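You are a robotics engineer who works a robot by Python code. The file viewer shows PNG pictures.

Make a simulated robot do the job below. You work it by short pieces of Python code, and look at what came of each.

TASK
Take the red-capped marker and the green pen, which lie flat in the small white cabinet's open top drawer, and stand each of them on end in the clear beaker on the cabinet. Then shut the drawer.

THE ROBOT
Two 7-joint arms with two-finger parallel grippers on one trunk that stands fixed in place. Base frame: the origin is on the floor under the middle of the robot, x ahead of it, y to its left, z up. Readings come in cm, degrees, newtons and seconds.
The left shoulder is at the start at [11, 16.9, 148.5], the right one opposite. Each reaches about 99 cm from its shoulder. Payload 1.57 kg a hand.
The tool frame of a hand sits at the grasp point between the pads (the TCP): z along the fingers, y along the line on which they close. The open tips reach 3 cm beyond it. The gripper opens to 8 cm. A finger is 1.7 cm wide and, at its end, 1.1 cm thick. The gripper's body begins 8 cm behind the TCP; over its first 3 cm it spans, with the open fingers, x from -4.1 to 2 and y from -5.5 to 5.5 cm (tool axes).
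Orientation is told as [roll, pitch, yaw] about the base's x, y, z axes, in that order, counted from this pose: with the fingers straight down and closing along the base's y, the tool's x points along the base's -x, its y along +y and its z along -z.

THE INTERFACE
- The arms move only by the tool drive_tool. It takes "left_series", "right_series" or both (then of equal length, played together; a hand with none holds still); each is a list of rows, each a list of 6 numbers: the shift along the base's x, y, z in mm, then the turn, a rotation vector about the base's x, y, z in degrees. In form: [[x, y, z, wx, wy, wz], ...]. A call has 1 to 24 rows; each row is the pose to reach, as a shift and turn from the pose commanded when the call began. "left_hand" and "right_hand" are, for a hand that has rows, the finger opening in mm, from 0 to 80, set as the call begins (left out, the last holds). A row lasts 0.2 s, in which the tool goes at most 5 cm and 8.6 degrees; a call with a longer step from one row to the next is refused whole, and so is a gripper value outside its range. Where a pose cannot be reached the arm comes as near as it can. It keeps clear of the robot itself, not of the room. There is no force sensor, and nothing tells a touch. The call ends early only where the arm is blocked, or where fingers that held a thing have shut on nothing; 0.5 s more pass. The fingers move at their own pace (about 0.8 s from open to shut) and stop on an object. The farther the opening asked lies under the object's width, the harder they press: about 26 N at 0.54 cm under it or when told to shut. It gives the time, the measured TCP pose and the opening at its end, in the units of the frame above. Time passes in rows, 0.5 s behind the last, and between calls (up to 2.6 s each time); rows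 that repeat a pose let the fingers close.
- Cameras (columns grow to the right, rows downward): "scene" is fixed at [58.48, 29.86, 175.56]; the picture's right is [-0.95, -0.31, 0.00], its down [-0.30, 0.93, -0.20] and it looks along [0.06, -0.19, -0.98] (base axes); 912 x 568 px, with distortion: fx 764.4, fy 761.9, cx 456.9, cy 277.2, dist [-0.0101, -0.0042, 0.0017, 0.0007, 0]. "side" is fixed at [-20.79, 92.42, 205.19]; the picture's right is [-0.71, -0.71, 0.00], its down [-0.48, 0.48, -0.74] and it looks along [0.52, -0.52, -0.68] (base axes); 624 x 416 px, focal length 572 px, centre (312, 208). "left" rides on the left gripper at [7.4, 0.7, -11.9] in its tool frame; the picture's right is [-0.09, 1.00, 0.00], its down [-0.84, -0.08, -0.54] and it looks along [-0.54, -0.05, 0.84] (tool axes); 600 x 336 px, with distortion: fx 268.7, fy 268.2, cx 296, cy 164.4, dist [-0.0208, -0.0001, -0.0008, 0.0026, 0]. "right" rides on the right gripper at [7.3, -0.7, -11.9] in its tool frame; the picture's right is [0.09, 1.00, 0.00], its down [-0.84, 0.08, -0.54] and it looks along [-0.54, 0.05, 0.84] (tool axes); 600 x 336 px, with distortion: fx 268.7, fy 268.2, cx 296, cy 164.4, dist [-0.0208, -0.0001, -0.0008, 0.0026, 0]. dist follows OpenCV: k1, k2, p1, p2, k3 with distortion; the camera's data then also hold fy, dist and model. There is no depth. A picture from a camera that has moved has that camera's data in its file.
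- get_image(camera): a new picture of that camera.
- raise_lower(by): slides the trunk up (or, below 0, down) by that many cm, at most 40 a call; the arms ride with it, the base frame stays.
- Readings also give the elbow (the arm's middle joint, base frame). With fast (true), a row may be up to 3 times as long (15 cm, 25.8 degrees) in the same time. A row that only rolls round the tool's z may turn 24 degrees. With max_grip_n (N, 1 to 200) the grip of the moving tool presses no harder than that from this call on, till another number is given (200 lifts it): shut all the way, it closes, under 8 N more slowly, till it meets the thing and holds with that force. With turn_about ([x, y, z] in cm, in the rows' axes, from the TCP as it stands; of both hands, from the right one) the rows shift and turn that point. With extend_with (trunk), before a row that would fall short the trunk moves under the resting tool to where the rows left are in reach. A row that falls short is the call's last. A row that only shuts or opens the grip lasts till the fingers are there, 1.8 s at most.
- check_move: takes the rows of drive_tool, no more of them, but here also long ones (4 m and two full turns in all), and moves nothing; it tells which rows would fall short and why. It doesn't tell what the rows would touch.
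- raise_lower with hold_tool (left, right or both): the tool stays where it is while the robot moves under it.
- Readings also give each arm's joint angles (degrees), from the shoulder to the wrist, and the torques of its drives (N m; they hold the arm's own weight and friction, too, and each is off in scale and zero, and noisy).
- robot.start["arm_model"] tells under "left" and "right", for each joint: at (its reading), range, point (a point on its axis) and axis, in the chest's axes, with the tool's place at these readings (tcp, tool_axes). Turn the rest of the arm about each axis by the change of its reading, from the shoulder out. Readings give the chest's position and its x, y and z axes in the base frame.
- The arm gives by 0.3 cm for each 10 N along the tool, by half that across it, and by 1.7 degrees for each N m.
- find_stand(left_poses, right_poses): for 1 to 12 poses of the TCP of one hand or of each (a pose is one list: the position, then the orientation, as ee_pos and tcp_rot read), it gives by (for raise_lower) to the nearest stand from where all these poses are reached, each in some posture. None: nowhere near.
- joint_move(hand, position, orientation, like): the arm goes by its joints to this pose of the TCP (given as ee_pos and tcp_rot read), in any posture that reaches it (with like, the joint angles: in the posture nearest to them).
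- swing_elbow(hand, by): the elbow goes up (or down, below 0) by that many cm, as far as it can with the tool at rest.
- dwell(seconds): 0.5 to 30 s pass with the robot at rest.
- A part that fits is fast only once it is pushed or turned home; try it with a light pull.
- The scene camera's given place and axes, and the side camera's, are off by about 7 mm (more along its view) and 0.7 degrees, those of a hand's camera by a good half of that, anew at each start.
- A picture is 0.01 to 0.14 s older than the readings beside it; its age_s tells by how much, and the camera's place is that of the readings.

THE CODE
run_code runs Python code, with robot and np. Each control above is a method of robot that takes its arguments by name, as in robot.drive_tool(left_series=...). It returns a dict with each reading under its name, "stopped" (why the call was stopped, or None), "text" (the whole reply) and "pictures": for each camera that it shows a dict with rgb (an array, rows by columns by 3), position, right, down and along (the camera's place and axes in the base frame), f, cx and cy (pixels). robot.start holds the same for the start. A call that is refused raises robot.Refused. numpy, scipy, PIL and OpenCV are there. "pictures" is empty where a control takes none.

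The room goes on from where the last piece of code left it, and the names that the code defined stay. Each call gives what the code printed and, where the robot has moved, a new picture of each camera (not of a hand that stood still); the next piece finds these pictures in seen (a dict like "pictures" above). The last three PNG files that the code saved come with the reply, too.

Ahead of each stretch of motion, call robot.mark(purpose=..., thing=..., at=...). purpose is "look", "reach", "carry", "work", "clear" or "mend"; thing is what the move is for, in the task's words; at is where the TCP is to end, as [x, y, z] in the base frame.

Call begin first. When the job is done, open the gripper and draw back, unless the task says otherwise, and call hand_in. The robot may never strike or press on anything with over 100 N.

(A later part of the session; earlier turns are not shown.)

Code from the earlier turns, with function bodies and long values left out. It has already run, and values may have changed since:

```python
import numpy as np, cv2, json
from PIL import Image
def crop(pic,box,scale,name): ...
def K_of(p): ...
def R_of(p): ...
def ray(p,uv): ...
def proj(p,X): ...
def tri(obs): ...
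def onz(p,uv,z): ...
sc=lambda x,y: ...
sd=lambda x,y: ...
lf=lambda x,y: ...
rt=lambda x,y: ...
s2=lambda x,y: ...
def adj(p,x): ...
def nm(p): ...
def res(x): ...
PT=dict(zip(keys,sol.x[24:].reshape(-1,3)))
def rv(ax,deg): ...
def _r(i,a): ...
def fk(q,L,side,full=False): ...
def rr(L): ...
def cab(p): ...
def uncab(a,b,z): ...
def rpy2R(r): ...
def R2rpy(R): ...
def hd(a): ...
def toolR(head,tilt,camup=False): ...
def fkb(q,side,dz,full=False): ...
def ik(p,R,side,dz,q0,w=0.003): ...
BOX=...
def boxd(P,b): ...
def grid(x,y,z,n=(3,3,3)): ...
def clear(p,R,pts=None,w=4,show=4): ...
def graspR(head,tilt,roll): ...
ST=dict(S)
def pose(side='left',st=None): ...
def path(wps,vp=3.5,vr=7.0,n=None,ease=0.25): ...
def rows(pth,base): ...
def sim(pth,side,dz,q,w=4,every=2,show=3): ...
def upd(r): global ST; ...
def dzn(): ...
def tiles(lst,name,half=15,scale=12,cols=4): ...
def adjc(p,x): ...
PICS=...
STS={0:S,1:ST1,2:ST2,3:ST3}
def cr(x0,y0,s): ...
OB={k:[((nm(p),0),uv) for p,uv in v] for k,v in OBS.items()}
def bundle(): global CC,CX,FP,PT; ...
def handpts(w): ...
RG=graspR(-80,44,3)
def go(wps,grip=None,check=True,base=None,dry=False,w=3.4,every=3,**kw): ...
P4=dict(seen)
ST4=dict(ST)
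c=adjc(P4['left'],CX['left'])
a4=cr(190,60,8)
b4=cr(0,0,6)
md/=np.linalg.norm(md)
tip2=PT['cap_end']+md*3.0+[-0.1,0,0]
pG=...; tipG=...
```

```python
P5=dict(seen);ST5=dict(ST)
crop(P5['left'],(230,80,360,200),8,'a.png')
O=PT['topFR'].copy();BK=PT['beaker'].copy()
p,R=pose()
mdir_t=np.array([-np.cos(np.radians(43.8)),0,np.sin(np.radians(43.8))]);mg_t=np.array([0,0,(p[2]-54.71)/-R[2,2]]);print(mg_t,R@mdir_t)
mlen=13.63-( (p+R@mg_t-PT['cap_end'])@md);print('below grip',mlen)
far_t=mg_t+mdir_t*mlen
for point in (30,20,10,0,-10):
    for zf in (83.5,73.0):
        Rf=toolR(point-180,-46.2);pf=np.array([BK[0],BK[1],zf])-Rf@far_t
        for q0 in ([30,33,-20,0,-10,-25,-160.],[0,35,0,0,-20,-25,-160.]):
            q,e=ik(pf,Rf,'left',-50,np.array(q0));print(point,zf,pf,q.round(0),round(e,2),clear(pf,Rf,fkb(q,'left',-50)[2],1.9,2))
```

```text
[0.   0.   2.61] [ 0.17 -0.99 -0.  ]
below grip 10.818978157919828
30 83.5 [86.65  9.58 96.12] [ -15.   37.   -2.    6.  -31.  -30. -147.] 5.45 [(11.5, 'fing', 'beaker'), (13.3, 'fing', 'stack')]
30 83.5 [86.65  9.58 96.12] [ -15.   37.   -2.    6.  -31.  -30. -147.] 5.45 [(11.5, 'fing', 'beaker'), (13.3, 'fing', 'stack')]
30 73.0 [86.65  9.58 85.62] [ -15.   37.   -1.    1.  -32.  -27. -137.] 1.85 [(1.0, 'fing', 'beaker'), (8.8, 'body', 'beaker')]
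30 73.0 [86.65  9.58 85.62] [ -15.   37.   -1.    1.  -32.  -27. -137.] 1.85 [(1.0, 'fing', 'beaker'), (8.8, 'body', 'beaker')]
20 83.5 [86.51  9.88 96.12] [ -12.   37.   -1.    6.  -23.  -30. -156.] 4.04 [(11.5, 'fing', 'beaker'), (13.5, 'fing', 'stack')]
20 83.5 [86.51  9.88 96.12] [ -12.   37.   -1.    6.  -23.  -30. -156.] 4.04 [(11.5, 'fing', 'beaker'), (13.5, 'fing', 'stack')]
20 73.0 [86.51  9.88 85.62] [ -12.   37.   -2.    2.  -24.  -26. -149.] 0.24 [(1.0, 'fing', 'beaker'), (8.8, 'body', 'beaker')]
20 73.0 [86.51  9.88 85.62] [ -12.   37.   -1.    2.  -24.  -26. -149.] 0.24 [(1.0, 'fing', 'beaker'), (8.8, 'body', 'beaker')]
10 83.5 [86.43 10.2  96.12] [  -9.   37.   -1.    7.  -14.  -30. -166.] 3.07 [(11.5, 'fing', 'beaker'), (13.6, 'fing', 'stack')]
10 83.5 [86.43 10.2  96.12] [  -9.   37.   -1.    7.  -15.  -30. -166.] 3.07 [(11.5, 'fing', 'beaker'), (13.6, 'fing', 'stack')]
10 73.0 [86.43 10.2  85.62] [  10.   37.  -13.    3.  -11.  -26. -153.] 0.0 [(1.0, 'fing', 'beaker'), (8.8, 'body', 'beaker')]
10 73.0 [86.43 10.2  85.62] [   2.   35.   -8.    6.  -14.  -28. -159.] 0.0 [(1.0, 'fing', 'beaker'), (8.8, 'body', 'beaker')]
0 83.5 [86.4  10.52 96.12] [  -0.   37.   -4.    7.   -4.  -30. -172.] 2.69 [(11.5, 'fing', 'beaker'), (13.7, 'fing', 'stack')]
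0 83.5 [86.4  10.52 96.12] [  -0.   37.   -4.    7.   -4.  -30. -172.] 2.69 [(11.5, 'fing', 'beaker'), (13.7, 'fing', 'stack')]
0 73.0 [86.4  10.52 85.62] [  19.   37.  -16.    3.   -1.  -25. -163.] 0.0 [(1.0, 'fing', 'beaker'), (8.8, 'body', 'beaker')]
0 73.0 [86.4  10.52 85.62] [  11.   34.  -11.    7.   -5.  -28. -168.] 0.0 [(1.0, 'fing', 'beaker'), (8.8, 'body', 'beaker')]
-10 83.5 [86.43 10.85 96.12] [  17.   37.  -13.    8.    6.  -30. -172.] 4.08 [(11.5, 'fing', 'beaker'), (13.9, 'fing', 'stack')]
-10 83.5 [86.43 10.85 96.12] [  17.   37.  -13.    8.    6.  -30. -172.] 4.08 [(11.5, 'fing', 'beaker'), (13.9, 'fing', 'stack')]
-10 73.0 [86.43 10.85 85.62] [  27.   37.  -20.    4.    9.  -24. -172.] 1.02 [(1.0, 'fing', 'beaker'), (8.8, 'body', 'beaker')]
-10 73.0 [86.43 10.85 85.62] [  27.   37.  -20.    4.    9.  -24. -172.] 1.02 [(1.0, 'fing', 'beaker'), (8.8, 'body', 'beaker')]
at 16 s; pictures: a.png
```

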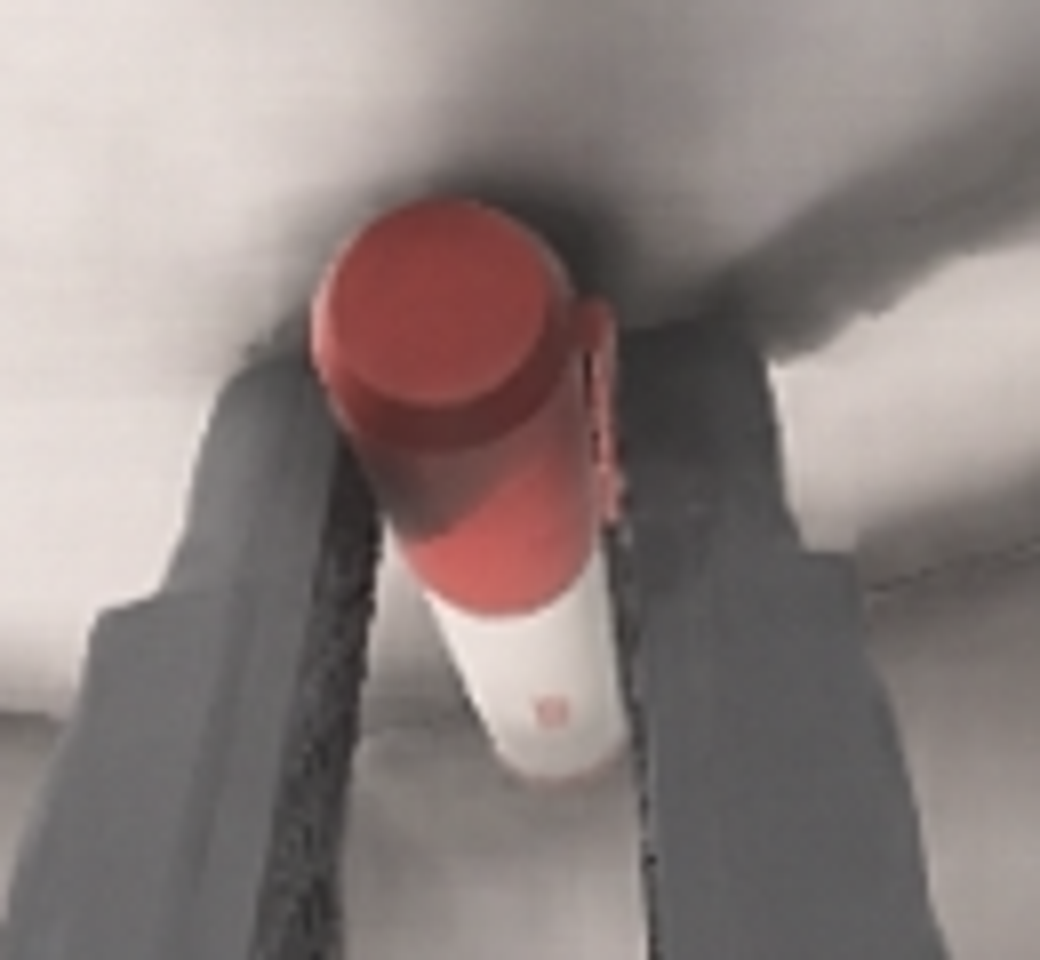

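```python
pd=PT['pen_tip']-PT['pen_gend'];pd[2]=0;pd/=np.linalg.norm(pd);ph=np.degrees(np.arctan2(pd[1],pd[0]));print('pen heading',ph)
def show(name,p,R,dz,q0,w=2):
    q,e=ik(p,R,'left',dz,np.array(q0,float));print('  ',name,p.round(1),q.round(0),round(e,2),[c for c in clear(p,R,fkb(q,'left',dz)[2],w,4) if c[1]!='fing'][:3])
for dz in (-43,-40,-37,-34):
    print(dz)
    for point in (20,10):
        Rf=toolR(point-180,-46.2);pf=np.array([BK[0],BK[1],84])-Rf@far_t;show(f'beakerM{point}',pf,Rf,dz,[20,30,-15,3,-10,-25,-160])
    Rp=toolR(ph,6);pp=PT['pen_tip']-pd*3.2-[0,0,.35]-3*Rp[:,2];show('pen tipend',pp,Rp,dz,[20,20,-15,3,0,-25,-50],3)
    Rp=toolR(ph,0);pp=PT['pen_gend']+pd*2-[0,0,.35]-3*Rp[:,2];show('pen gend',pp,Rp,dz,[20,20,-15,3,0,-25,-50],3)
    for h in (-20,-35):
      for z in (95,84):
        Rp=toolR(h,92);show(f'beakerP{h}',np.array([BK[0],BK[1],z])-2.6*Rp[:,2],Rp,dz,[20,25,-15,3,30,-10,-40],1)
    for b in (33,0.5):
        Rp=toolR(-45,35);show('push',uncab(16,b,64)-3*Rp[:,2],Rp,dz,[30,20,-20,3,0,-25,-40],0)
```

```text
pen heading -55.743655626634755
-43
   beakerM20 [86.5  9.9 96.6] [ -12.   37.   -1.    4.  -24.  -28. -152.] 1.47 [(18.5, 'body', 'beaker'), (19.0, 'body', 'stack')]
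   beakerM10 [86.4 10.2 96.6] [  -9.   37.   -1.    4.  -15.  -28. -163.] 0.39 [(18.5, 'body', 'beaker'), (20.4, 'body', 'stack')]
   pen tipend [68.9  6.2 57. ] [ 30.  25. -26.   4.  -8. -31. -36.] 0.0 [(3.4, 'body', 'top'), (3.4, 'wrist', 'top'), (5.3, 'arm', 'top')]
   pen gend [64.5 12.7 57. ] [ 50.  26. -36.   2. -12. -31. -35.] 0.0 [(3.2, 'cam', 'front'), (7.0, 'body', 'sideR')]
   beakerP-20 [85.8 11.4 94.9] [ 42.  20. -31.  14.   7. -14. -31.] 0.0 [(8.4, 'arm', 'front'), (9.8, 'cam', 'beaker'), (12.3, 'body', 'beaker')]
   beakerP-20 [85.8 11.4 83.9] [ 34.  16. -24.  15.  22. -12. -49.] 0.0 [(1.7, 'arm', 'front'), (5.7, 'arm', 'sideR'), (6.1, 'body', 'beaker')]
   beakerP-35 [86.2 12.  94.9] [ 42.  24. -22.  10.  49. -16. -51.] 0.0 [(9.8, 'cam', 'beaker'), (10.5, 'arm', 'hood'), (11.9, 'arm', 'front')]
   beakerP-35 [86.2 12.  83.9] [ 38.  20. -19.  10.  58. -15. -69.] 0.0 [(5.1, 'arm', 'front'), (6.1, 'body', 'beaker'), (8.2, 'cam', 'sideL')]
   push [50.4 27.6 66.5] [ 90.  19. -36.  10.   8. -39. -67.] 12.6 [(-8.1, 'arm', 'hood'), (3.0, 'wrist', 'hood'), (3.4, 'cam', 'hood')]
   push [73.4  4.7 66.5] [ 47.  18. -36.  11. -15. -30. -37.] 0.01 [(4.5, 'body', 'top'), (7.1, 'wrist', 'top'), (7.4, 'arm', 'front')]
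-40
   beakerM20 [86.5  9.9 96.6] [ -12.   37.   -1.    2.  -24.  -27. -150.] 0.52 [(18.5, 'body', 'beaker'), (19.0, 'body', 'stack')]
   beakerM10 [86.4 10.2 96.6] [   7.   37.  -11.    3.  -12.  -27. -155.] 0.0 [(18.5, 'body', 'beaker'), (20.4, 'body', 'stack')]
   pen tipend [68.9  6.2 57. ] [ 27.  24. -24.   4.  -9. -30. -37.] 0.0 [(3.4, 'body', 'top'), (3.4, 'wrist', 'top'), (5.3, 'arm', 'top')]
   pen gend [64.5 12.7 57. ] [ 48.  25. -34.   1. -15. -30. -36.] 0.0 [(3.2, 'cam', 'front'), (7.0, 'body', 'sideR')]
   beakerP-20 [85.8 11.4 94.9] [ 40.  19. -30.  14.   9. -13. -36.] 0.0 [(9.2, 'arm', 'front'), (9.8, 'cam', 'beaker'), (12.3, 'body', 'beaker')]
   beakerP-20 [85.8 11.4 83.9] [ 32.  15. -22.  15.  29. -12. -55.] 0.0 [(2.8, 'arm', 'front'), (6.1, 'body', 'beaker'), (6.7, 'cam', 'top')]
   beakerP-35 [86.2 12.  94.9] [ 41.  23. -22.  11.  50. -15. -56.] 0.0 [(9.8, 'cam', 'beaker'), (10.9, 'arm', 'hood'), (12.3, 'body', 'beaker')]
   beakerP-35 [86.2 12.  83.9] [ 36.  19. -17.  10.  63. -15. -75.] 0.0 [(6.1, 'body', 'beaker'), (6.2, 'arm', 'front'), (8.2, 'cam', 'sideL')]
   push [50.4 27.6 66.5] [ 88.  15. -36.  11.  -4. -39. -74.] 12.25 [(-7.3, 'arm', 'hood'), (3.0, 'wrist', 'hood'), (3.4, 'cam', 'hood')]
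   push [73.4  4.7 66.5] [ 49.  18. -36.  10. -16. -28. -38.] 0.01 [(4.5, 'body', 'top'), (7.1, 'wrist', 'top'), (9.2, 'arm', 'front')]
-37
   beakerM20 [86.5  9.9 96.6] [  -3.   37.   -8.    2.  -22.  -26. -144.] 0.01 [(18.5, 'body', 'beaker'), (19.0, 'body', 'stack')]
   beakerM10 [86.4 10.2 96.6] [  12.   35.  -15.    4.  -13.  -27. -153.] 0.0 [(18.5, 'body', 'beaker'), (20.4, 'body', 'stack')]
   pen tipend [68.9  6.2 57. ] [ 23.  23. -21.   4.  -9. -28. -39.] 0.0 [(3.4, 'body', 'top'), (3.4, 'wrist', 'top'), (5.3, 'arm', 'top')]
   pen gend [64.5 12.7 57. ] [ 45.  24. -32.   1. -17. -29. -37.] 0.0 [(3.2, 'cam', 'front'), (7.0, 'body', 'sideR')]
   beakerP-20 [85.8 11.4 94.9] [ 38.  17. -28.  15.  13. -13. -41.] 0.0 [(9.8, 'cam', 'beaker'), (10.2, 'arm', 'front'), (12.3, 'body', 'beaker')]
   beakerP-20 [85.8 11.4 83.9] [ 30.  14. -20.  14.  37. -11. -61.] 0.0 [(4.1, 'arm', 'front'), (6.1, 'body', 'beaker'), (6.7, 'cam', 'top')]
   beakerP-35 [86.2 12.  94.9] [ 41.  22. -21.  11.  52. -15. -60.] 0.0 [(9.8, 'cam', 'beaker'), (11.2, 'arm', 'hood'), (12.3, 'body', 'beaker')]
   beakerP-35 [86.2 12.  83.9] [ 34.  19. -15.   9.  69. -15. -81.] 0.0 [(6.1, 'body', 'beaker'), (7.4, 'arm', 'front'), (8.2, 'cam', 'sideL')]
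   push [50.4 27.6 66.5] [  30.    5.  -36.   34.  -53.  -39. -106.] 7.77 [(3.0, 'wrist', 'hood'), (3.4, 'cam', 'hood'), (4.8, 'body', 'hood')]
   push [73.4  4.7 66.5] [ 51.  18. -36.   8. -15. -25. -38.] 0.01 [(4.5, 'body', 'top'), (7.1, 'wrist', 'top')]
-34
   beakerM20 [86.5  9.9 96.6] [   4.   35.  -12.    3.  -23.  -26. -142.] 0.0 [(18.5, 'body', 'beaker'), (19.0, 'body', 'stack')]
   beakerM10 [86.4 10.2 96.6] [  16.   34.  -18.    5.  -16.  -26. -151.] 0.0 [(18.5, 'body', 'beaker'), (20.4, 'arm', 'hood')]
   pen tipend [68.9  6.2 57. ] [ 17.  23. -17.   3.  -8. -27. -41.] 0.0 [(3.4, 'body', 'top'), (3.4, 'wrist', 'top'), (5.3, 'arm', 'top')]
   pen gend [64.5 12.7 57. ] [ 42.  23. -30.   1. -19. -28. -38.] 0.0 [(3.2, 'cam', 'front'), (7.0, 'body', 'sideR')]
   beakerP-20 [85.8 11.4 94.9] [ 35.  16. -26.  15.  18. -13. -46.] 0.0 [(9.8, 'cam', 'beaker'), (11.3, 'arm', 'front'), (12.3, 'body', 'beaker')]
   beakerP-20 [85.8 11.4 83.9] [ 28.  14. -18.  14.  47. -10. -69.] 0.0 [(5.6, 'arm', 'front'), (6.1, 'body', 'beaker'), (6.7, 'cam', 'top')]
   beakerP-35 [86.2 12.  94.9] [ 39.  21. -20.  11.  55. -15. -65.] 0.0 [(9.8, 'cam', 'beaker'), (11.4, 'arm', 'hood'), (12.3, 'body', 'beaker')]
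   beakerP-35 [86.2 12.  83.9] [ 31.  19. -13.   8.  77. -15. -89.] 0.01 [(6.1, 'body', 'beaker'), (8.2, 'cam', 'sideL'), (8.2, 'cam', 'top')]
   push [50.4 27.6 66.5] [  39.    3.  -36.   32.  -48.  -39. -107.] 6.06 [(3.0, 'wrist', 'hood'), (3.4, 'cam', 'hood'), (4.7, 'arm', 'hood')]
   push [73.4  4.7 66.5] [ 52.  18. -35.   5. -12. -23. -38.] 0.0 [(4.5, 'body', 'top'), (7.1, 'wrist', 'top')]
at 16 s; pictures: none, as the robot has not moved
```

```python
for dz in (-30,-25,-20,-15):
    print(dz)
    Rp=toolR(ph,6);pp=PT['pen_tip']-pd*3.2-[0,0,.35]-3*Rp[:,2];show('pen tipend',pp,Rp,dz,[20,20,-15,3,0,-25,-50],3)
    for a in (14,20):
        for b,t in ((33,0),(33,15),(0.5,30),(0.5,45)):
            Rp=toolR(-45,t);show(f'push a{a} b{b} t{t}',uncab(a,b,64)-3*Rp[:,2],Rp,dz,[30,12,-25,12,-40,-30,-70],0)
```

```text
-30
   pen tipend [68.9  6.2 57. ] [  4.  23.  -8.   2.  -2. -24. -45.] 0.01 [(3.4, 'body', 'top'), (3.4, 'wrist', 'top'), (5.3, 'arm', 'top')]
   push a14 b33 t0 [50.2 25.  67. ] [ 28.   7. -36.  27. -80. -39. -93.] 0.0 [(5.1, 'body', 'front'), (6.9, 'cam', 'hood'), (7.8, 'wrist', 'front')]
   push a14 b33 t15 [49.6 25.6 66.9] [  29.    6.  -36.   31.  -69.  -39. -104.] 0.99 [(5.4, 'cam', 'hood'), (6.3, 'body', 'front'), (8.0, 'arm', 'hood')]
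   push a14 b0.5 t30 [72.1  3.1 66.6] [ 31.  15. -26.  12. -15. -27. -42.] 0.0 [(4.0, 'body', 'top'), (6.5, 'wrist', 'top')]
   push a14 b0.5 t45 [71.7  3.5 66.1] [ 41.   9. -30.  14. -13. -25. -60.] 0.0 [(5.8, 'body', 'top'), (7.5, 'body', 'sideR'), (7.9, 'cam', 'sideR')]
   push a20 b33 t0 [54.4 29.3 67. ] [ 43.   9. -35.  22. -69. -39. -86.] 0.0 [(4.3, 'cam', 'hood'), (5.1, 'body', 'front'), (7.8, 'wrist', 'front')]
   push a20 b33 t15 [53.9 29.8 66.9] [ 47.   7. -36.  26. -61. -39. -98.] 0.29 [(0.6, 'cam', 'hood'), (4.0, 'arm', 'hood'), (4.6, 'wrist', 'hood')]
   push a20 b0.5 t30 [76.4  7.3 66.6] [ 24.  20. -16.   8.   5. -25. -44.] 0.01 [(4.0, 'body', 'top'), (6.5, 'wrist', 'top'), (6.8, 'body', 'beaker')]
   push a20 b0.5 t45 [75.9  7.8 66.1] [ 37.  15. -22.  10.   8. -22. -57.] 0.0 [(5.8, 'body', 'top'), (8.5, 'wrist', 'top')]
-25
   pen tipend [68.9  6.2 57. ] [ -9.  22.   0.   0.   5. -21. -49.] 1.37 [(3.4, 'body', 'top'), (3.4, 'wrist', 'top'), (5.7, 'body', 'sideR')]
   push a14 b33 t0 [50.2 25.  67. ] [ 30.   6. -32.  26. -69. -38. -89.] 0.0 [(5.1, 'body', 'front'), (6.9, 'cam', 'hood'), (7.8, 'wrist', 'front')]
   push a14 b33 t15 [49.6 25.6 66.9] [  33.    4.  -32.   30.  -56.  -39. -101.] 0.0 [(5.4, 'cam', 'hood'), (6.3, 'body', 'front'), (7.5, 'arm', 'hood')]
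   push a14 b0.5 t30 [72.1  3.1 66.6] [ 28.  15. -22.  10.  -9. -24. -43.] 0.0 [(4.0, 'body', 'top'), (6.5, 'wrist', 'top')]
   push a14 b0.5 t45 [71.7  3.5 66.1] [ 40.  10. -26.  12.  -5. -21. -61.] 0.0 [(5.8, 'body', 'top'), (7.5, 'body', 'sideR'), (7.9, 'cam', 'sideR')]
   push a20 b33 t0 [54.4 29.3 67. ] [ 42.   8. -30.  21. -59. -37. -83.] 0.0 [(4.3, 'cam', 'hood'), (5.1, 'body', 'front'), (7.8, 'wrist', 'front')]
   push a20 b33 t15 [53.9 29.8 66.9] [ 48.   6. -31.  25. -49. -38. -95.] 0.0 [(0.6, 'cam', 'hood'), (3.9, 'arm', 'hood'), (4.6, 'wrist', 'hood')]
   push a20 b0.5 t30 [76.4  7.3 66.6] [ 16.  21. -11.   5.  12. -21. -48.] 0.01 [(4.0, 'body', 'top'), (6.5, 'wrist', 'top'), (6.8, 'body', 'beaker')]
   push a20 b0.5 t45 [75.9  7.8 66.1] [ 31.  16. -16.   8.  18. -19. -62.] 0.01 [(5.8, 'body', 'top'), (8.5, 'wrist', 'top')]
-20
   pen tipend [68.9  6.2 57. ] [ -9.  21.   0.   0.   5. -19. -50.] 3.46 [(3.4, 'body', 'top'), (3.4, 'wrist', 'top'), (5.7, 'body', 'sideR')]
   push a14 b33 t0 [50.2 25.  67. ] [ 34.   4. -29.  24. -60. -35. -85.] 0.0 [(5.1, 'body', 'front'), (6.9, 'cam', 'hood'), (7.8, 'wrist', 'front')]
   push a14 b33 t15 [49.6 25.6 66.9] [ 39.   2. -29.  28. -47. -36. -97.] 0.0 [(5.4, 'cam', 'hood'), (6.3, 'body', 'front'), (7.5, 'arm', 'hood')]
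   push a14 b0.5 t30 [72.1  3.1 66.6] [ 21.  16. -16.   7.  -0. -20. -45.] 0.01 [(4.0, 'body', 'top'), (6.5, 'wrist', 'top')]
   push a14 b0.5 t45 [71.7  3.5 66.1] [ 34.  12. -20.   9.   8. -18. -64.] 0.01 [(5.8, 'body', 'top'), (7.5, 'body', 'sideR'), (7.9, 'cam', 'sideR')]
   push a20 b33 t0 [54.4 29.3 67. ] [ 44.   8. -27.  20. -51. -35. -79.] 0.0 [(4.3, 'cam', 'hood'), (5.1, 'body', 'front'), (7.8, 'wrist', 'front')]
   push a20 b33 t15 [53.9 29.8 66.9] [ 51.   5. -28.  22. -40. -35. -92.] 0.0 [(0.6, 'cam', 'hood'), (3.9, 'arm', 'hood'), (4.6, 'wrist', 'hood')]
   push a20 b0.5 t30 [76.4  7.3 66.6] [ -1.  23.   0.  -0.  28. -16. -61.] 0.52 [(4.0, 'body', 'top'), (6.5, 'wrist', 'top'), (6.8, 'body', 'beaker')]
   push a20 b0.5 t45 [75.9  7.8 66.1] [ 16.  18.  -7.   3.  39. -15. -74.] 0.02 [(5.8, 'body', 'top'), (8.5, 'wrist', 'top')]
-15
   pen tipend [68.9  6.2 57. ] [ -9.  19.   0.   0.   6. -16. -50.] 5.88 [(3.4, 'body', 'top'), (3.4, 'wrist', 'top'), (5.7, 'body', 'sideR')]
   push a14 b33 t0 [50.2 25.  67. ] [ 38.   4. -26.  22. -52. -33. -80.] 0.0 [(5.1, 'body', 'front'), (6.9, 'cam', 'hood'), (7.8, 'wrist', 'front')]
   push a14 b33 t15 [49.6 25.6 66.9] [ 45.   1. -26.  25. -38. -33. -94.] 0.0 [(5.4, 'cam', 'hood'), (6.3, 'body', 'front'), (7.5, 'arm', 'hood')]
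   push a14 b0.5 t30 [72.1  3.1 66.6] [  5.  19.  -6.   3.  19. -15. -52.] 0.02 [(4.0, 'body', 'top'), (6.5, 'wrist', 'top')]
   push a14 b0.5 t45 [71.7  3.5 66.1] [ 19.  15. -10.   4.  32. -13. -74.] 0.02 [(5.8, 'body', 'top'), (7.5, 'body', 'sideR'), (7.9, 'cam', 'sideR')]
   push a20 b33 t0 [54.4 29.3 67. ] [ 46.   8. -24.  17. -43. -32. -75.] 0.0 [(4.3, 'cam', 'hood'), (5.1, 'body', 'front'), (7.8, 'wrist', 'front')]
   push a20 b33 t15 [53.9 29.8 66.9] [ 54.   5. -24.  20. -32. -32. -89.] 0.0 [(0.6, 'cam', 'hood'), (3.9, 'arm', 'hood'), (4.6, 'wrist', 'hood')]
   push a20 b0.5 t30 [76.4  7.3 66.6] [ -1.  21.   1.  -0.  31. -14. -64.] 2.65 [(4.0, 'body', 'top'), (6.5, 'wrist', 'top'), (6.8, 'body', 'beaker')]
   push a20 b0.5 t45 [75.9  7.8 66.1] [  3.  20.   1.  -1.  60. -13. -93.] 1.89 [(5.8, 'body', 'top'), (8.5, 'wrist', 'top')]
at 16 s; pictures: none, as the robot has not moved
```

```python
_hp=handpts;HELD=[None]
def handpts(w):
    d=_hp(w)
    if HELD[0] is not None:d['held']=HELD[0]
    return d
def rod(g,d,l0,l1,r):
    e1=np.array([0,1,0.]);e2=np.cross(d,e1)
    return np.array([g+d*s+r*(np.cos(a)*e1+np.sin(a)*e2) for s in np.linspace(-l0,l1,8) for a in np.arange(6)*np.pi/3])
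HELD[0]=rod(mg_t,mdir_t,13.63-mlen,mlen,.87)
BOX['stack']=((3,30),(-28,-18),(71,88.3))
p,R=pose()
W1=[(p+[-1.3,3.4,2.8],R,1.5),(np.array([71.0,11.0,65.5]),graspR(-88,34,1)),(np.array([69.5,13.5,72.5]),toolR(-108,12))]
pth=path([(p,R)]+W1,vp=3,vr=6.5);rows(pth,(p,R));q=sim(pth,'left',-50,ST['left_joint angles'],1.9,1,4)
for dz in (-45,-40,-34):
    a=fkb(q,'left',dz);print(clear(*a,1.9))
Rf=toolR(15-180,-46.2);pf=np.array([BK[0],BK[1],84])-Rf@far_t
b=(W1[-1][0]+[0,0,16],W1[-1][1])
W2=[(np.array([77.,12.,94.5]),toolR(-138,-20)),(pf,Rf)]
pth=path([b]+W2,vp=3,vr=7);rows(pth,b);q=sim(pth,'left',-34,q,1.9,2,3)
```

```text
rows 13 max step 3.11 6.24
0 [75.8  2.  57. ] [ 13.  29.  -6.   0.  43. -26. -89.] 0.0 [(0.3, 'fing', 'floor'), (0.5, 'held', 'floor'), (2.6, 'body', 'top'), (2.8, 'wrist', 'top')]
1 [75.6  2.8 57.6] [ 18.  29.  -9.   0.  42. -26. -87.] 0.0 [(0.9, 'fing', 'floor'), (1.1, 'held', 'floor'), (2.8, 'body', 'top'), (3.4, 'wrist', 'top')]
2 [75.1  4.  58.6] [ 25.  29. -13.   0.  42. -27. -86.] 0.0 [(1.9, 'fing', 'floor'), (2.1, 'held', 'floor'), (3.1, 'body', 'top'), (4.4, 'wrist', 'top')]
3 [74.3  5.6 60. ] [ 30.  29. -15.   1.  42. -27. -85.] 0.0 [(3.3, 'fing', 'floor'), (3.4, 'held', 'floor'), (3.6, 'body', 'top'), (5.1, 'cam', 'sideL')]
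4 [73.1  7.6 61.8] [ 35.  30. -18.   1.  41. -29. -84.] 0.0 [(4.2, 'cam', 'sideL'), (4.7, 'held', 'floor'), (5.0, 'body', 'top'), (5.1, 'fing', 'floor')]
5 [71.8  9.7 63.7] [ 38.  32. -19.   0.  41. -30. -83.] 0.0 [(4.0, 'cam', 'sideL'), (5.9, 'held', 'floor'), (5.9, 'held', 'sideR'), (6.7, 'body', 'top')]
6 [71.  11.  65.5] [ 37.  33. -18.   0.  39. -32. -84.] 0.0 [(5.7, 'cam', 'sideL'), (6.0, 'held', 'sideR'), (6.7, 'cam', 'front'), (6.9, 'held', 'floor')]
7 [70.5 11.8 67.1] [ 34.  34. -17.   0.  37. -33. -87.] 0.0 [(5.9, 'held', 'sideR'), (6.6, 'held', 'top'), (7.2, 'fing', 'top'), (7.6, 'cam', 'sideL')]
8 [70.1 12.5 68.6] [ 31.  35. -15.   0.  34. -35. -89.] 0.0 [(5.9, 'held', 'sideR'), (6.6, 'held', 'top'), (7.6, 'fing', 'top'), (8.3, 'held', 'floor')]
9 [69.8 13.  70.1] [ 27.  36. -14.   0.  30. -36. -93.] 0.0 [(6.0, 'held', 'sideR'), (6.8, 'held', 'top'), (8.1, 'fing', 'top'), (8.8, 'held', 'floor')]
10 [69.6 13.4 71.2] [ 24.  37. -13.   0.  26. -37. -96.] 0.0 [(6.1, 'held', 'sideR'), (7.3, 'held', 'top'), (8.4, 'fing', 'top'), (9.2, 'held', 'floor')]
11 [69.5 13.5 72. ] [ 21.  37. -12.   0.  23. -37. -98.] 0.0 [(6.2, 'held', 'sideR'), (7.6, 'held', 'top'), (8.5, 'fing', 'top'), (9.6, 'held', 'floor')]
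12 [69.5 13.5 72.5] [ 19.  37. -11.   1.  21. -38. -99.] 0.0 [(6.3, 'held', 'sideR'), (7.9, 'held', 'top'), (8.5, 'fing', 'top'), (9.8, 'held', 'floor')]
[(6.0, 'held', 'top'), (7.5, 'held', 'sideR'), (9.1, 'fing', 'top'), (10.9, 'held', 'cabR')]
[(6.3, 'held', 'top'), (10.7, 'held', 'sideR'), (11.4, 'fing', 'top'), (12.0, 'held', 'cabR')]
[(9.7, 'held', 'top'), (13.8, 'fing', 'beaker'), (15.1, 'held', 'beaker'), (15.2, 'held', 'cabR')]
rows 15 max step 1.72 6.61
0 [69.8 13.4 89. ] [  17.   37.  -10.    1.   18.  -38. -101.] 0.0 [(9.9, 'held', 'top'), (13.6, 'fing', 'beaker'), (14.9, 'held', 'beaker')]
2 [71.1 13.2 90.5] [   6.   37.   -5.    2.    8.  -39. -109.] 0.01 [(10.3, 'held', 'top'), (12.8, 'fing', 'beaker'), (14.1, 'held', 'beaker')]
4 [73.2 12.8 92.4] [  -6.   37.   -0.    2.   -5.  -39. -121.] 0.5 [(10.7, 'held', 'top'), (11.9, 'fing', 'beaker'), (12.6, 'held', 'beaker')]
6 [75.7 12.3 93.9] [  -9.   37.   -1.    2.  -13.  -37. -129.] 0.67 [(10.5, 'held', 'beaker'), (10.7, 'held', 'top'), (11.3, 'fing', 'beaker')]
8 [78.5 11.7 95. ] [ -11.   37.   -1.    2.  -18.  -34. -136.] 0.11 [(7.3, 'held', 'beaker'), (10.4, 'held', 'top'), (11.0, 'fing', 'beaker')]
10 [81.6 11.  95.9] [  -8.   34.   -4.    6.  -21.  -33. -145.] 0.0 [(3.0, 'held', 'beaker'), (10.6, 'held', 'top'), (11.1, 'fing', 'beaker')]
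12 [84.6 10.4 96.4] [  -6.   32.   -5.    8.  -21.  -31. -152.] 0.0 [(1.7, 'held', 'beaker'), (11.2, 'held', 'top'), (11.7, 'fing', 'beaker')]
14 [86.5 10.  96.6] [  -5.   31.   -5.    8.  -21.  -29. -156.] 0.0 [(2.0, 'held', 'beaker'), (11.5, 'held', 'top'), (12.0, 'fing', 'beaker')]
at 16 s; pictures: none, as the robot has not moved
```

```python
robot.mark(purpose='carry',thing='red-capped marker',at=[86.5,10.0,85.6])
p,R=pose()
W1=[(p+[-1.3,3.4,2.8],R,1.5),(np.array([71.0,11.0,65.5]),graspR(-88,34,1)),(np.array([70,12.8,70]),toolR(-104,20))]
r=go(W1,vp=3,vr=6.5)
if r and not r['stopped'] and r['left_gripper_width']>1.3:
    r=upd(robot.raise_lower(by=17))
```

```text
rows 11 max step 3.22 6.06
every row is in reach
time: 18.6
left_ee_pos: [69.95, 12.91, 70.22]
left_tcp_rot: [-0.1, -20.3, -103.6]
left_gripper_width: 1.91
left_joint angles: [17.9, 35.3, -7.7, 0.8, 25.7, -37.4, -97.7]
left_joint torques: [-0.23, 16.55, 1.4, 3.83, 0.66, 0.0, -0.01]
left_elbow: [52.22, 22.8, 93.4]
right_ee_pos: [63.77, -23.23, 64.1]
right_tcp_rot: [0.0, 0.1, 0.0]
right_gripper_width: 7.99
right_joint angles: [62.5, 30.8, -36.7, 6.3, 2.5, -38.6, 12.1]
right_joint torques: [0.0, 7.89, 0.56, 3.64, 0.02, -0.06, 0.01]
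right_elbow: [44.75, -27.17, 86.69]
left joints allow a turn about the tool's z of: [70.0, -280.0]
trunk travel left (down, up): [-29.9, 59.1]
chest position: [0.3, -0.11, 90.09]
chest axes: [[1.0, 0.0, -0.0035], [0.0, 1.0, 0.0003], [0.0035, -0.0003, 1.0]]
aim [70.  12.8 70. ] [   0.  -20. -104.] stopped None
time: 21.4
left_ee_pos: [70.06, 12.81, 87.11]
left_tcp_rot: [0.3, -20.3, -103.7]
left_gripper_width: 1.91
left_joint angles: [18.0, 35.3, -7.9, 0.7, 25.8, -37.3, -97.7]
left_joint torques: [0.31, 16.68, 1.42, 3.46, 0.8, -0.08, 0.07]
left_elbow: [51.99, 22.91, 110.15]
right_ee_pos: [63.96, -23.2, 81.14]
right_tcp_rot: [0.0, 0.1, 0.0]
right_gripper_width: 7.99
right_joint angles: [62.1, 30.4, -36.5, 6.6, 1.4, -38.8, 11.7]
right_joint torques: [0.12, 8.1, -0.01, 3.22, -0.03, 0.03, 0.1]
right_elbow: [44.92, -27.16, 103.4]
trunk travel left (down, up): [-46.9, 42.1]
chest position: [0.31, -0.01, 107.0]
chest axes: [[1.0, 0.0, -0.0036], [0.0, 1.0, 0.0002], [0.0036, -0.0002, 1.0]]
at 21 s; pictures: scene, right, left, side
```

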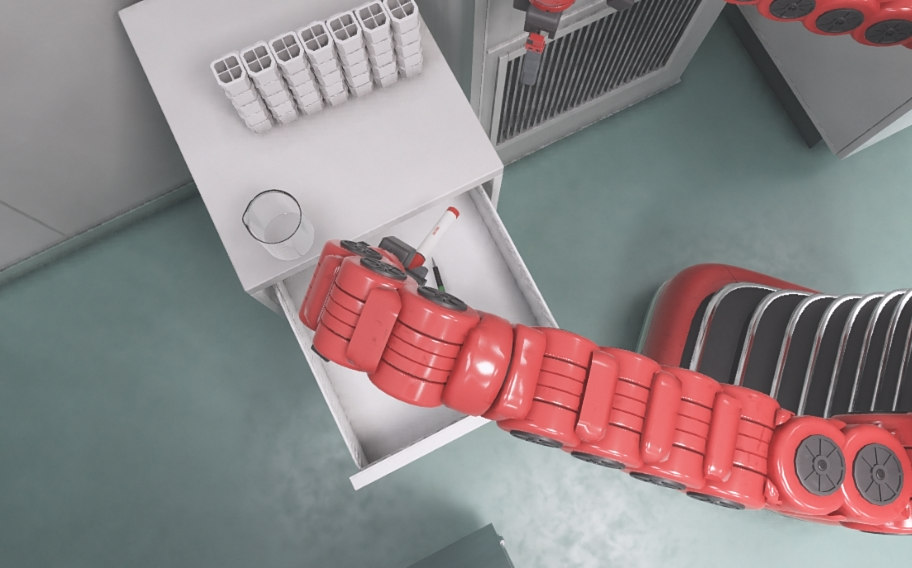

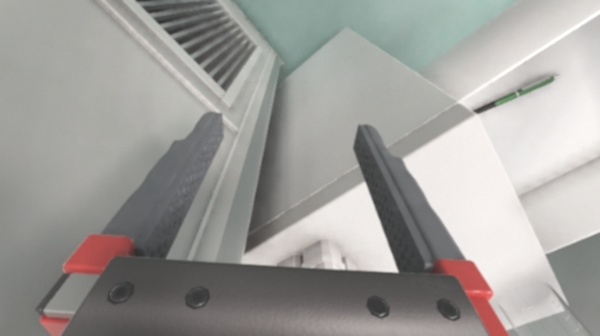

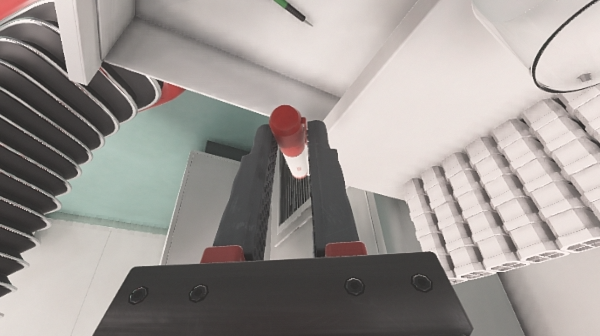

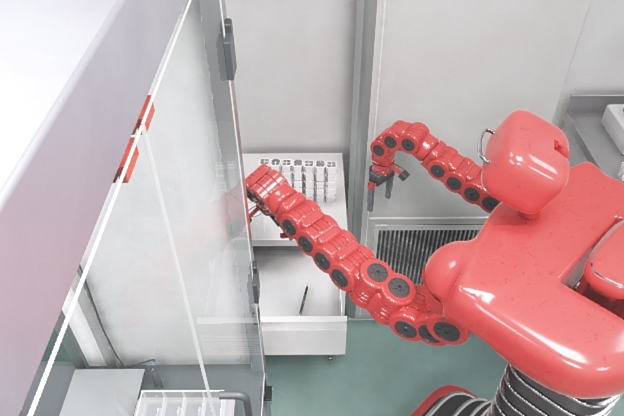

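```python
P6=dict(seen);ST6=dict(ST)
cl=adjc(P6['left'],CX['left']);cs=CC[('scene',0)]
p,R=pose()
print('pred',proj(cs,p+R@far_t),proj(cl,p+R@far_t))
tiles([(P6['scene'],(453,212)),(P6['left'],(300,170)),(P6['left'],(285,118))],'a.png',20,10,3)
X,e=tri([(cs,(454.3,209.5)),(cl,(300,169.5))]);print(X,e,R.T@(X-p),far_t)
Rf=toolR(15-180,-46.2);pf=np.array([BK[0],BK[1],84])-Rf@far_t
W2=[(np.array([77.,12.,93.5]),toolR(-138,-22)),(pf,Rf)]
go(W2,dry=True,w=1.9,every=1,vp=3,vr=7.5)
```

```text
pred [[452.77 209.17]] [[299.78 171.4 ]]
[67.46  2.11 79.96] [0.08, 0.08] [-7.85 -0.05 10.53] [-7.81  0.   10.09]
rows 15 max step 2.05 7.42
0 [70.2 12.8 87.5] [ 17.  36.  -8.   1.  24. -37. -99.] 0.0 [(8.6, 'held', 'top'), (12.8, 'fing', 'beaker'), (14.0, 'held', 'beaker'), (14.1, 'held', 'cabR')]
1 [70.5 12.8 88.1] [  15.   36.   -8.    1.   21.  -38. -101.] 0.0 [(8.8, 'held', 'top'), (12.6, 'fing', 'beaker'), (13.9, 'held', 'beaker'), (14.5, 'held', 'cabR')]
2 [71.  12.8 88.8] [  12.   36.   -7.    1.   16.  -38. -104.] 0.0 [(8.9, 'held', 'top'), (12.3, 'fing', 'beaker'), (13.6, 'held', 'beaker'), (15.1, 'held', 'cabR')]
3 [71.7 12.7 89.7] [   7.   37.   -5.    1.    9.  -38. -109.] 0.0 [(9.2, 'held', 'top'), (11.8, 'fing', 'beaker'), (13.2, 'held', 'beaker'), (15.9, 'fing', 'top')]
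4 [72.7 12.6 90.6] [  -1.   37.   -2.    1.    1.  -37. -115.] 0.02 [(9.3, 'held', 'top'), (11.4, 'fing', 'beaker'), (12.5, 'held', 'beaker'), (16.4, 'fing', 'top')]
5 [73.7 12.4 91.4] [  -6.   37.   -1.    1.   -6.  -37. -120.] 0.09 [(9.5, 'held', 'top'), (10.9, 'fing', 'beaker'), (11.7, 'held', 'beaker'), (16.8, 'fing', 'top')]
6 [74.9 12.3 92.2] [  -8.   37.   -1.    1.  -11.  -36. -124.] 0.06 [(9.6, 'held', 'top'), (10.5, 'fing', 'beaker'), (10.8, 'held', 'beaker'), (17.3, 'fing', 'top')]
7 [76.1 12.1 93. ] [  -4.   36.   -5.    3.  -13.  -36. -127.] 0.0 [(9.6, 'held', 'beaker'), (9.6, 'held', 'top'), (10.3, 'fing', 'beaker'), (17.8, 'fing', 'top')]
8 [77.4 11.9 93.7] [   1.   35.   -9.    4.  -16.  -36. -129.] 0.0 [(8.1, 'held', 'beaker'), (9.6, 'held', 'top'), (10.3, 'fing', 'beaker'), (18.4, 'fing', 'top')]
9 [78.9 11.7 94.4] [   4.   34.  -12.    6.  -18.  -35. -133.] 0.0 [(6.2, 'held', 'beaker'), (9.6, 'held', 'top'), (10.2, 'fing', 'beaker'), (18.7, 'held', 'cabL')]
10 [80.7 11.3 95. ] [   7.   33.  -14.    6.  -21.  -34. -137.] 0.0 [(3.8, 'held', 'beaker'), (9.8, 'held', 'top'), (10.4, 'fing', 'beaker'), (17.3, 'held', 'cabL')]
11 [82.6 10.9 95.6] [   8.   33.  -14.    7.  -22.  -32. -141.] 0.0 [(1.3, 'held', 'beaker'), (10.3, 'held', 'top'), (10.8, 'fing', 'beaker'), (16.2, 'held', 'cabL')]
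12 [84.3 10.5 96.1] [   8.   33.  -15.    7.  -22.  -30. -145.] 0.0 [(1.3, 'held', 'beaker'), (10.8, 'held', 'top'), (11.3, 'fing', 'beaker'), (15.1, 'fing', 'stack')]
13 [85.6 10.2 96.4] [   8.   32.  -14.    7.  -22.  -29. -147.] 0.0 [(1.7, 'held', 'beaker'), (11.3, 'held', 'top'), (11.7, 'fing', 'beaker'), (14.0, 'held', 'stack')]
14 [86.5 10.  96.6] [   8.   32.  -14.    6.  -22.  -27. -149.] 0.0 [(2.0, 'held', 'beaker'), (11.5, 'held', 'top'), (12.0, 'fing', 'beaker'), (13.1, 'held', 'stack')]
every row is in reach
at 21 s; pictures: scene, side, a.png
```

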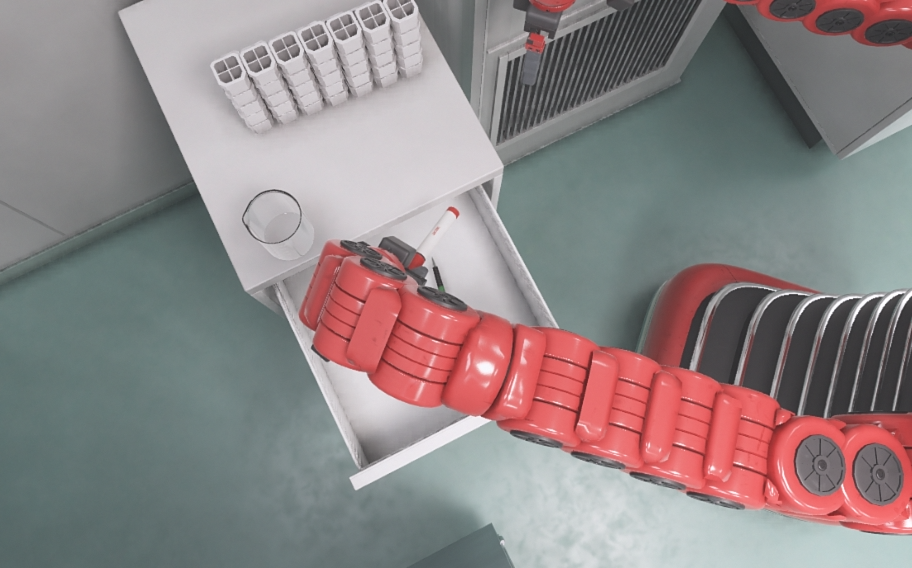

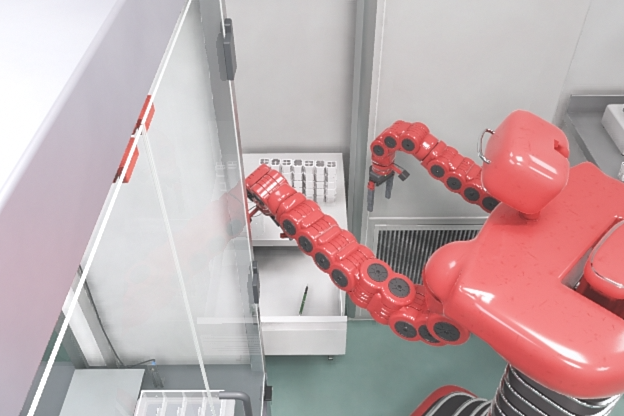

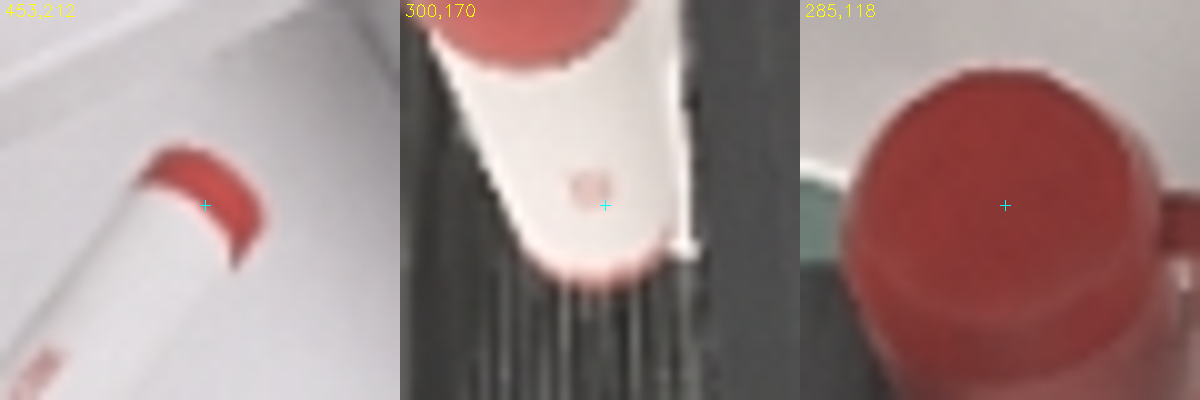

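```python
far_t=np.array([-7.8,-0.1,10.3]);mdir_t=(far_t-mg_t)/np.linalg.norm(far_t-mg_t);ang0=np.degrees(np.arctan2(-mdir_t[0],mdir_t[2]));print(ang0)
for lean in (8,12):
    for pt in (15,8):
        Re=toolR(pt-180,-ang0+lean);pe=np.array([BK[0],BK[1],72.95])-Re@far_t;show(f'end {lean} {pt}',pe,Re,dzn(),[8,32,-14,6,-22,-27,-149],1.9)
Rf=toolR(13-180,-ang0);pf=np.array([BK[0],BK[1],84.8])-Rf@far_t
W2=[(np.array([77.,12.,94.2]),toolR(-139,-23)),(pf,Rf)]
r=go(W2,vp=3,vr=7.5)
```

```text
45.39357785405548
   end 8 15 [88.3 10.4 85.9] [  -9.   33.   -1.   -0.  -17.  -21. -152.] 0.91 [(-3.3, 'held', 'beaker'), (0.5, 'held', 'top'), (7.1, 'held', 'cabL')]
   end 8 8 [88.2 10.4 85.9] [  -8.   33.   -1.   -0.  -11.  -21. -161.] 0.38 [(-3.3, 'held', 'beaker'), (0.5, 'held', 'top'), (7.1, 'held', 'cabL')]
   end 12 15 [89.1 10.6 85.8] [  -8.   34.   -1.   -0.  -14.  -22. -154.] 2.65 [(-3.4, 'held', 'beaker'), (0.5, 'held', 'top'), (7.1, 'held', 'cabL')]
   end 12 8 [89.1 10.5 85.8] [  -7.   34.   -0.   -0.   -9.  -21. -163.] 2.23 [(-3.4, 'held', 'beaker'), (0.5, 'held', 'top'), (7.1, 'held', 'cabL')]
rows 15 max step 2.12 7.52
every row is in reach
time: 25.0
left_ee_pos: [86.25, 10.17, 97.66]
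left_tcp_rot: [0.1, 45.4, -166.8]
left_gripper_width: 1.91
left_joint angles: [11.3, 32.6, -15.6, 6.1, -19.8, -27.4, -150.0]
left_joint torques: [0.35, 17.06, 0.82, 3.61, -0.57, 0.68, -0.01]
left_elbow: [50.94, 11.21, 108.51]
right_ee_pos: [63.91, -23.21, 81.15]
right_tcp_rot: [0.1, 0.2, 0.0]
right_gripper_width: 7.99
right_joint angles: [62.4, 29.7, -37.0, 6.6, -1.0, -38.7, 11.2]
right_joint torques: [-0.63, 8.26, -0.12, 3.12, -0.02, -0.07, 0.06]
right_elbow: [44.6, -26.89, 103.86]
left joints allow a turn about the tool's z of: [20.0, -330.0]
trunk travel left (down, up): [-46.9, 42.1]
chest position: [0.37, -0.21, 108.07]
chest axes: [[1.0, 0.0, -0.0036], [0.0, 1.0, 0.0006], [0.0036, -0.0005, 1.0]]
aim [86.5  10.01 97.59] [   0.     45.39 -167.  ] stopped None
at 25 s; pictures: scene, left, side
```

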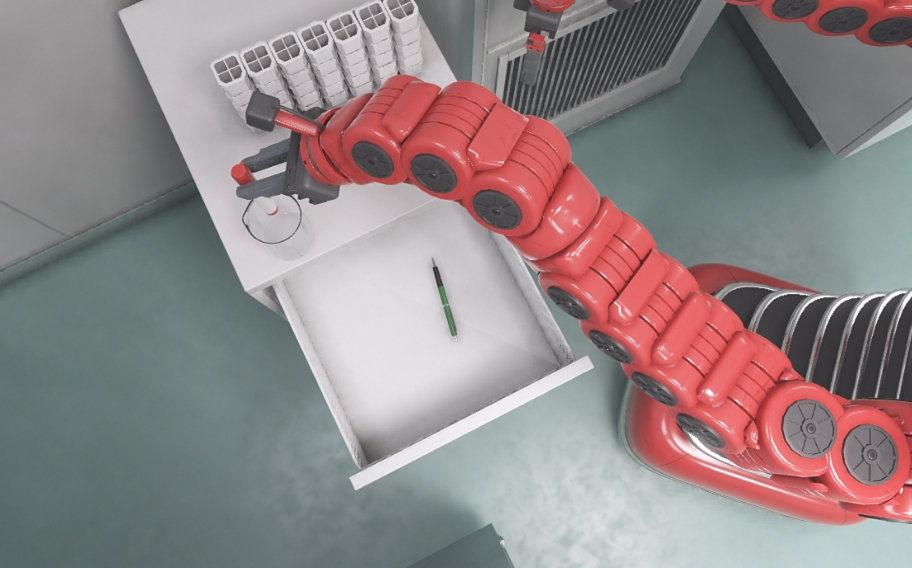

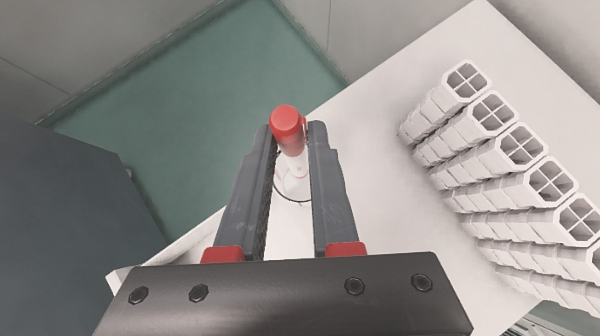

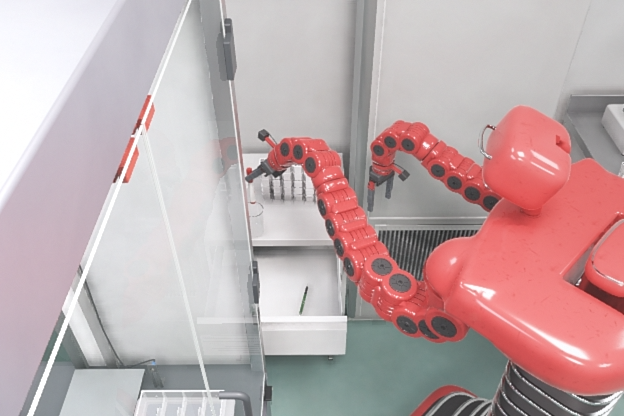

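```python
P7=dict(seen);ST7=dict(ST)
def overlay(pic,cam,box,s,ptsets,name):
    im=np.array(Image.fromarray(pic['rgb']).crop(box).resize(((box[2]-box[0])*s,(box[3]-box[1])*s),Image.BICUBIC))
    for P,col in ptsets:
        for uv in proj(cam,P):
            if np.abs(uv).max()<5000: cv2.circle(im,(int((uv[0]-box[0]+.5)*s),int((uv[1]-box[1]+.5)*s)),2,col,-1)
    Image.fromarray(im).save(name)
circ=lambda c,r,z:np.array([[c[0]+r*np.cos(a),c[1]+r*np.sin(a),z] for a in np.arange(24)*np.pi/12])
p,R=pose();F=p+R@far_t
sets=[(circ(BK,3.45,BK[2]),(0,0,255)),(circ(BK,3.45,72.5),(0,160,0)),(circ(F,.8,F[2]),(255,0,255))]
overlay(P7['scene'],cs,(215,150,335,270),8,sets,'a.png')
overlay(P7['left'],adjc(P7['left'],CX['left']),(240,100,360,220),8,sets,'b.png')
for back,lean in ((0,8),(0.8,8),(0.8,10),(1.5,10)):
    Re=toolR(10-180,-ang0+lean);pe=np.array([BK[0],BK[1],72.95])-hd(15)*back-Re@far_t;show(f'end {back} {lean}',pe,Re,dzn(),ST['left_joint angles'],1.9)
    print(robot.check_move(left_series=rows(path([(p,R),(pe,Re)],vp=2),(p,R)))['text'])
```

```text
end 0 8 [88.2 10.4 85.9] [  -8.   33.   -1.   -0.  -13.  -20. -158.] 0.48 [(-3.3, 'held', 'beaker'), (0.5, 'held', 'top'), (7.1, 'held', 'cabL')]
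rows 8 max step 1.81 1.3
left hand would fall short: row 7, 8 (row 7: the arm can't take that pose from this posture; short by 1.5 cm and 1.0 degrees; no clear posture reaches the last pose from here; it does with the tool turned by [10.0, -9.0, 6.0] degrees about the base axes; with extend_with the robot looks for a place from which the rows are in reach)
   end 0.8 8 [87.5 10.2 85.9] [  -3.   32.   -5.    1.  -13.  -22. -156.] 0.01 [(-3.2, 'held', 'beaker'), (0.5, 'held', 'top'), (7.7, 'held', 'cabL')]
rows 8 max step 1.8 1.3
every row is in reach
   end 0.8 10 [87.9 10.3 85.9] [  -8.   33.   -1.   -0.  -12.  -21. -159.] 0.78 [(-3.1, 'held', 'beaker'), (0.5, 'held', 'top'), (7.7, 'held', 'cabL')]
rows 8 max step 1.8 1.59
left hand would fall short: row 6, 7, 8 (row 6: the arm can't take that pose from this posture; short by 0.9 cm and 1.0 degrees; no clear posture reaches the last pose from here; it does with the tool turned by [10.0, -9.0, 6.0] degrees about the base axes; with extend_with the robot looks for a place from which the rows are in reach)
   end 1.5 10 [87.2 10.1 85.9] [  -8.   33.   -1.   -0.  -12.  -22. -159.] 0.25 [(-3.4, 'held', 'beaker'), (0.5, 'held', 'top'), (8.3, 'held', 'cabL')]
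rows 8 max step 1.79 1.59
left hand would fall short: row 7, 8 (row 7: the arm can't take that pose from this posture; short by 0.7 cm and 1.0 degrees; no clear posture reaches the last pose from here; it does with the tool turned by [10.0, -9.0, 6.0] degrees about the base axes; with extend_with the robot looks for a place from which the rows are in reach)
at 25 s; pictures: scene, side, a.png, b.png
```

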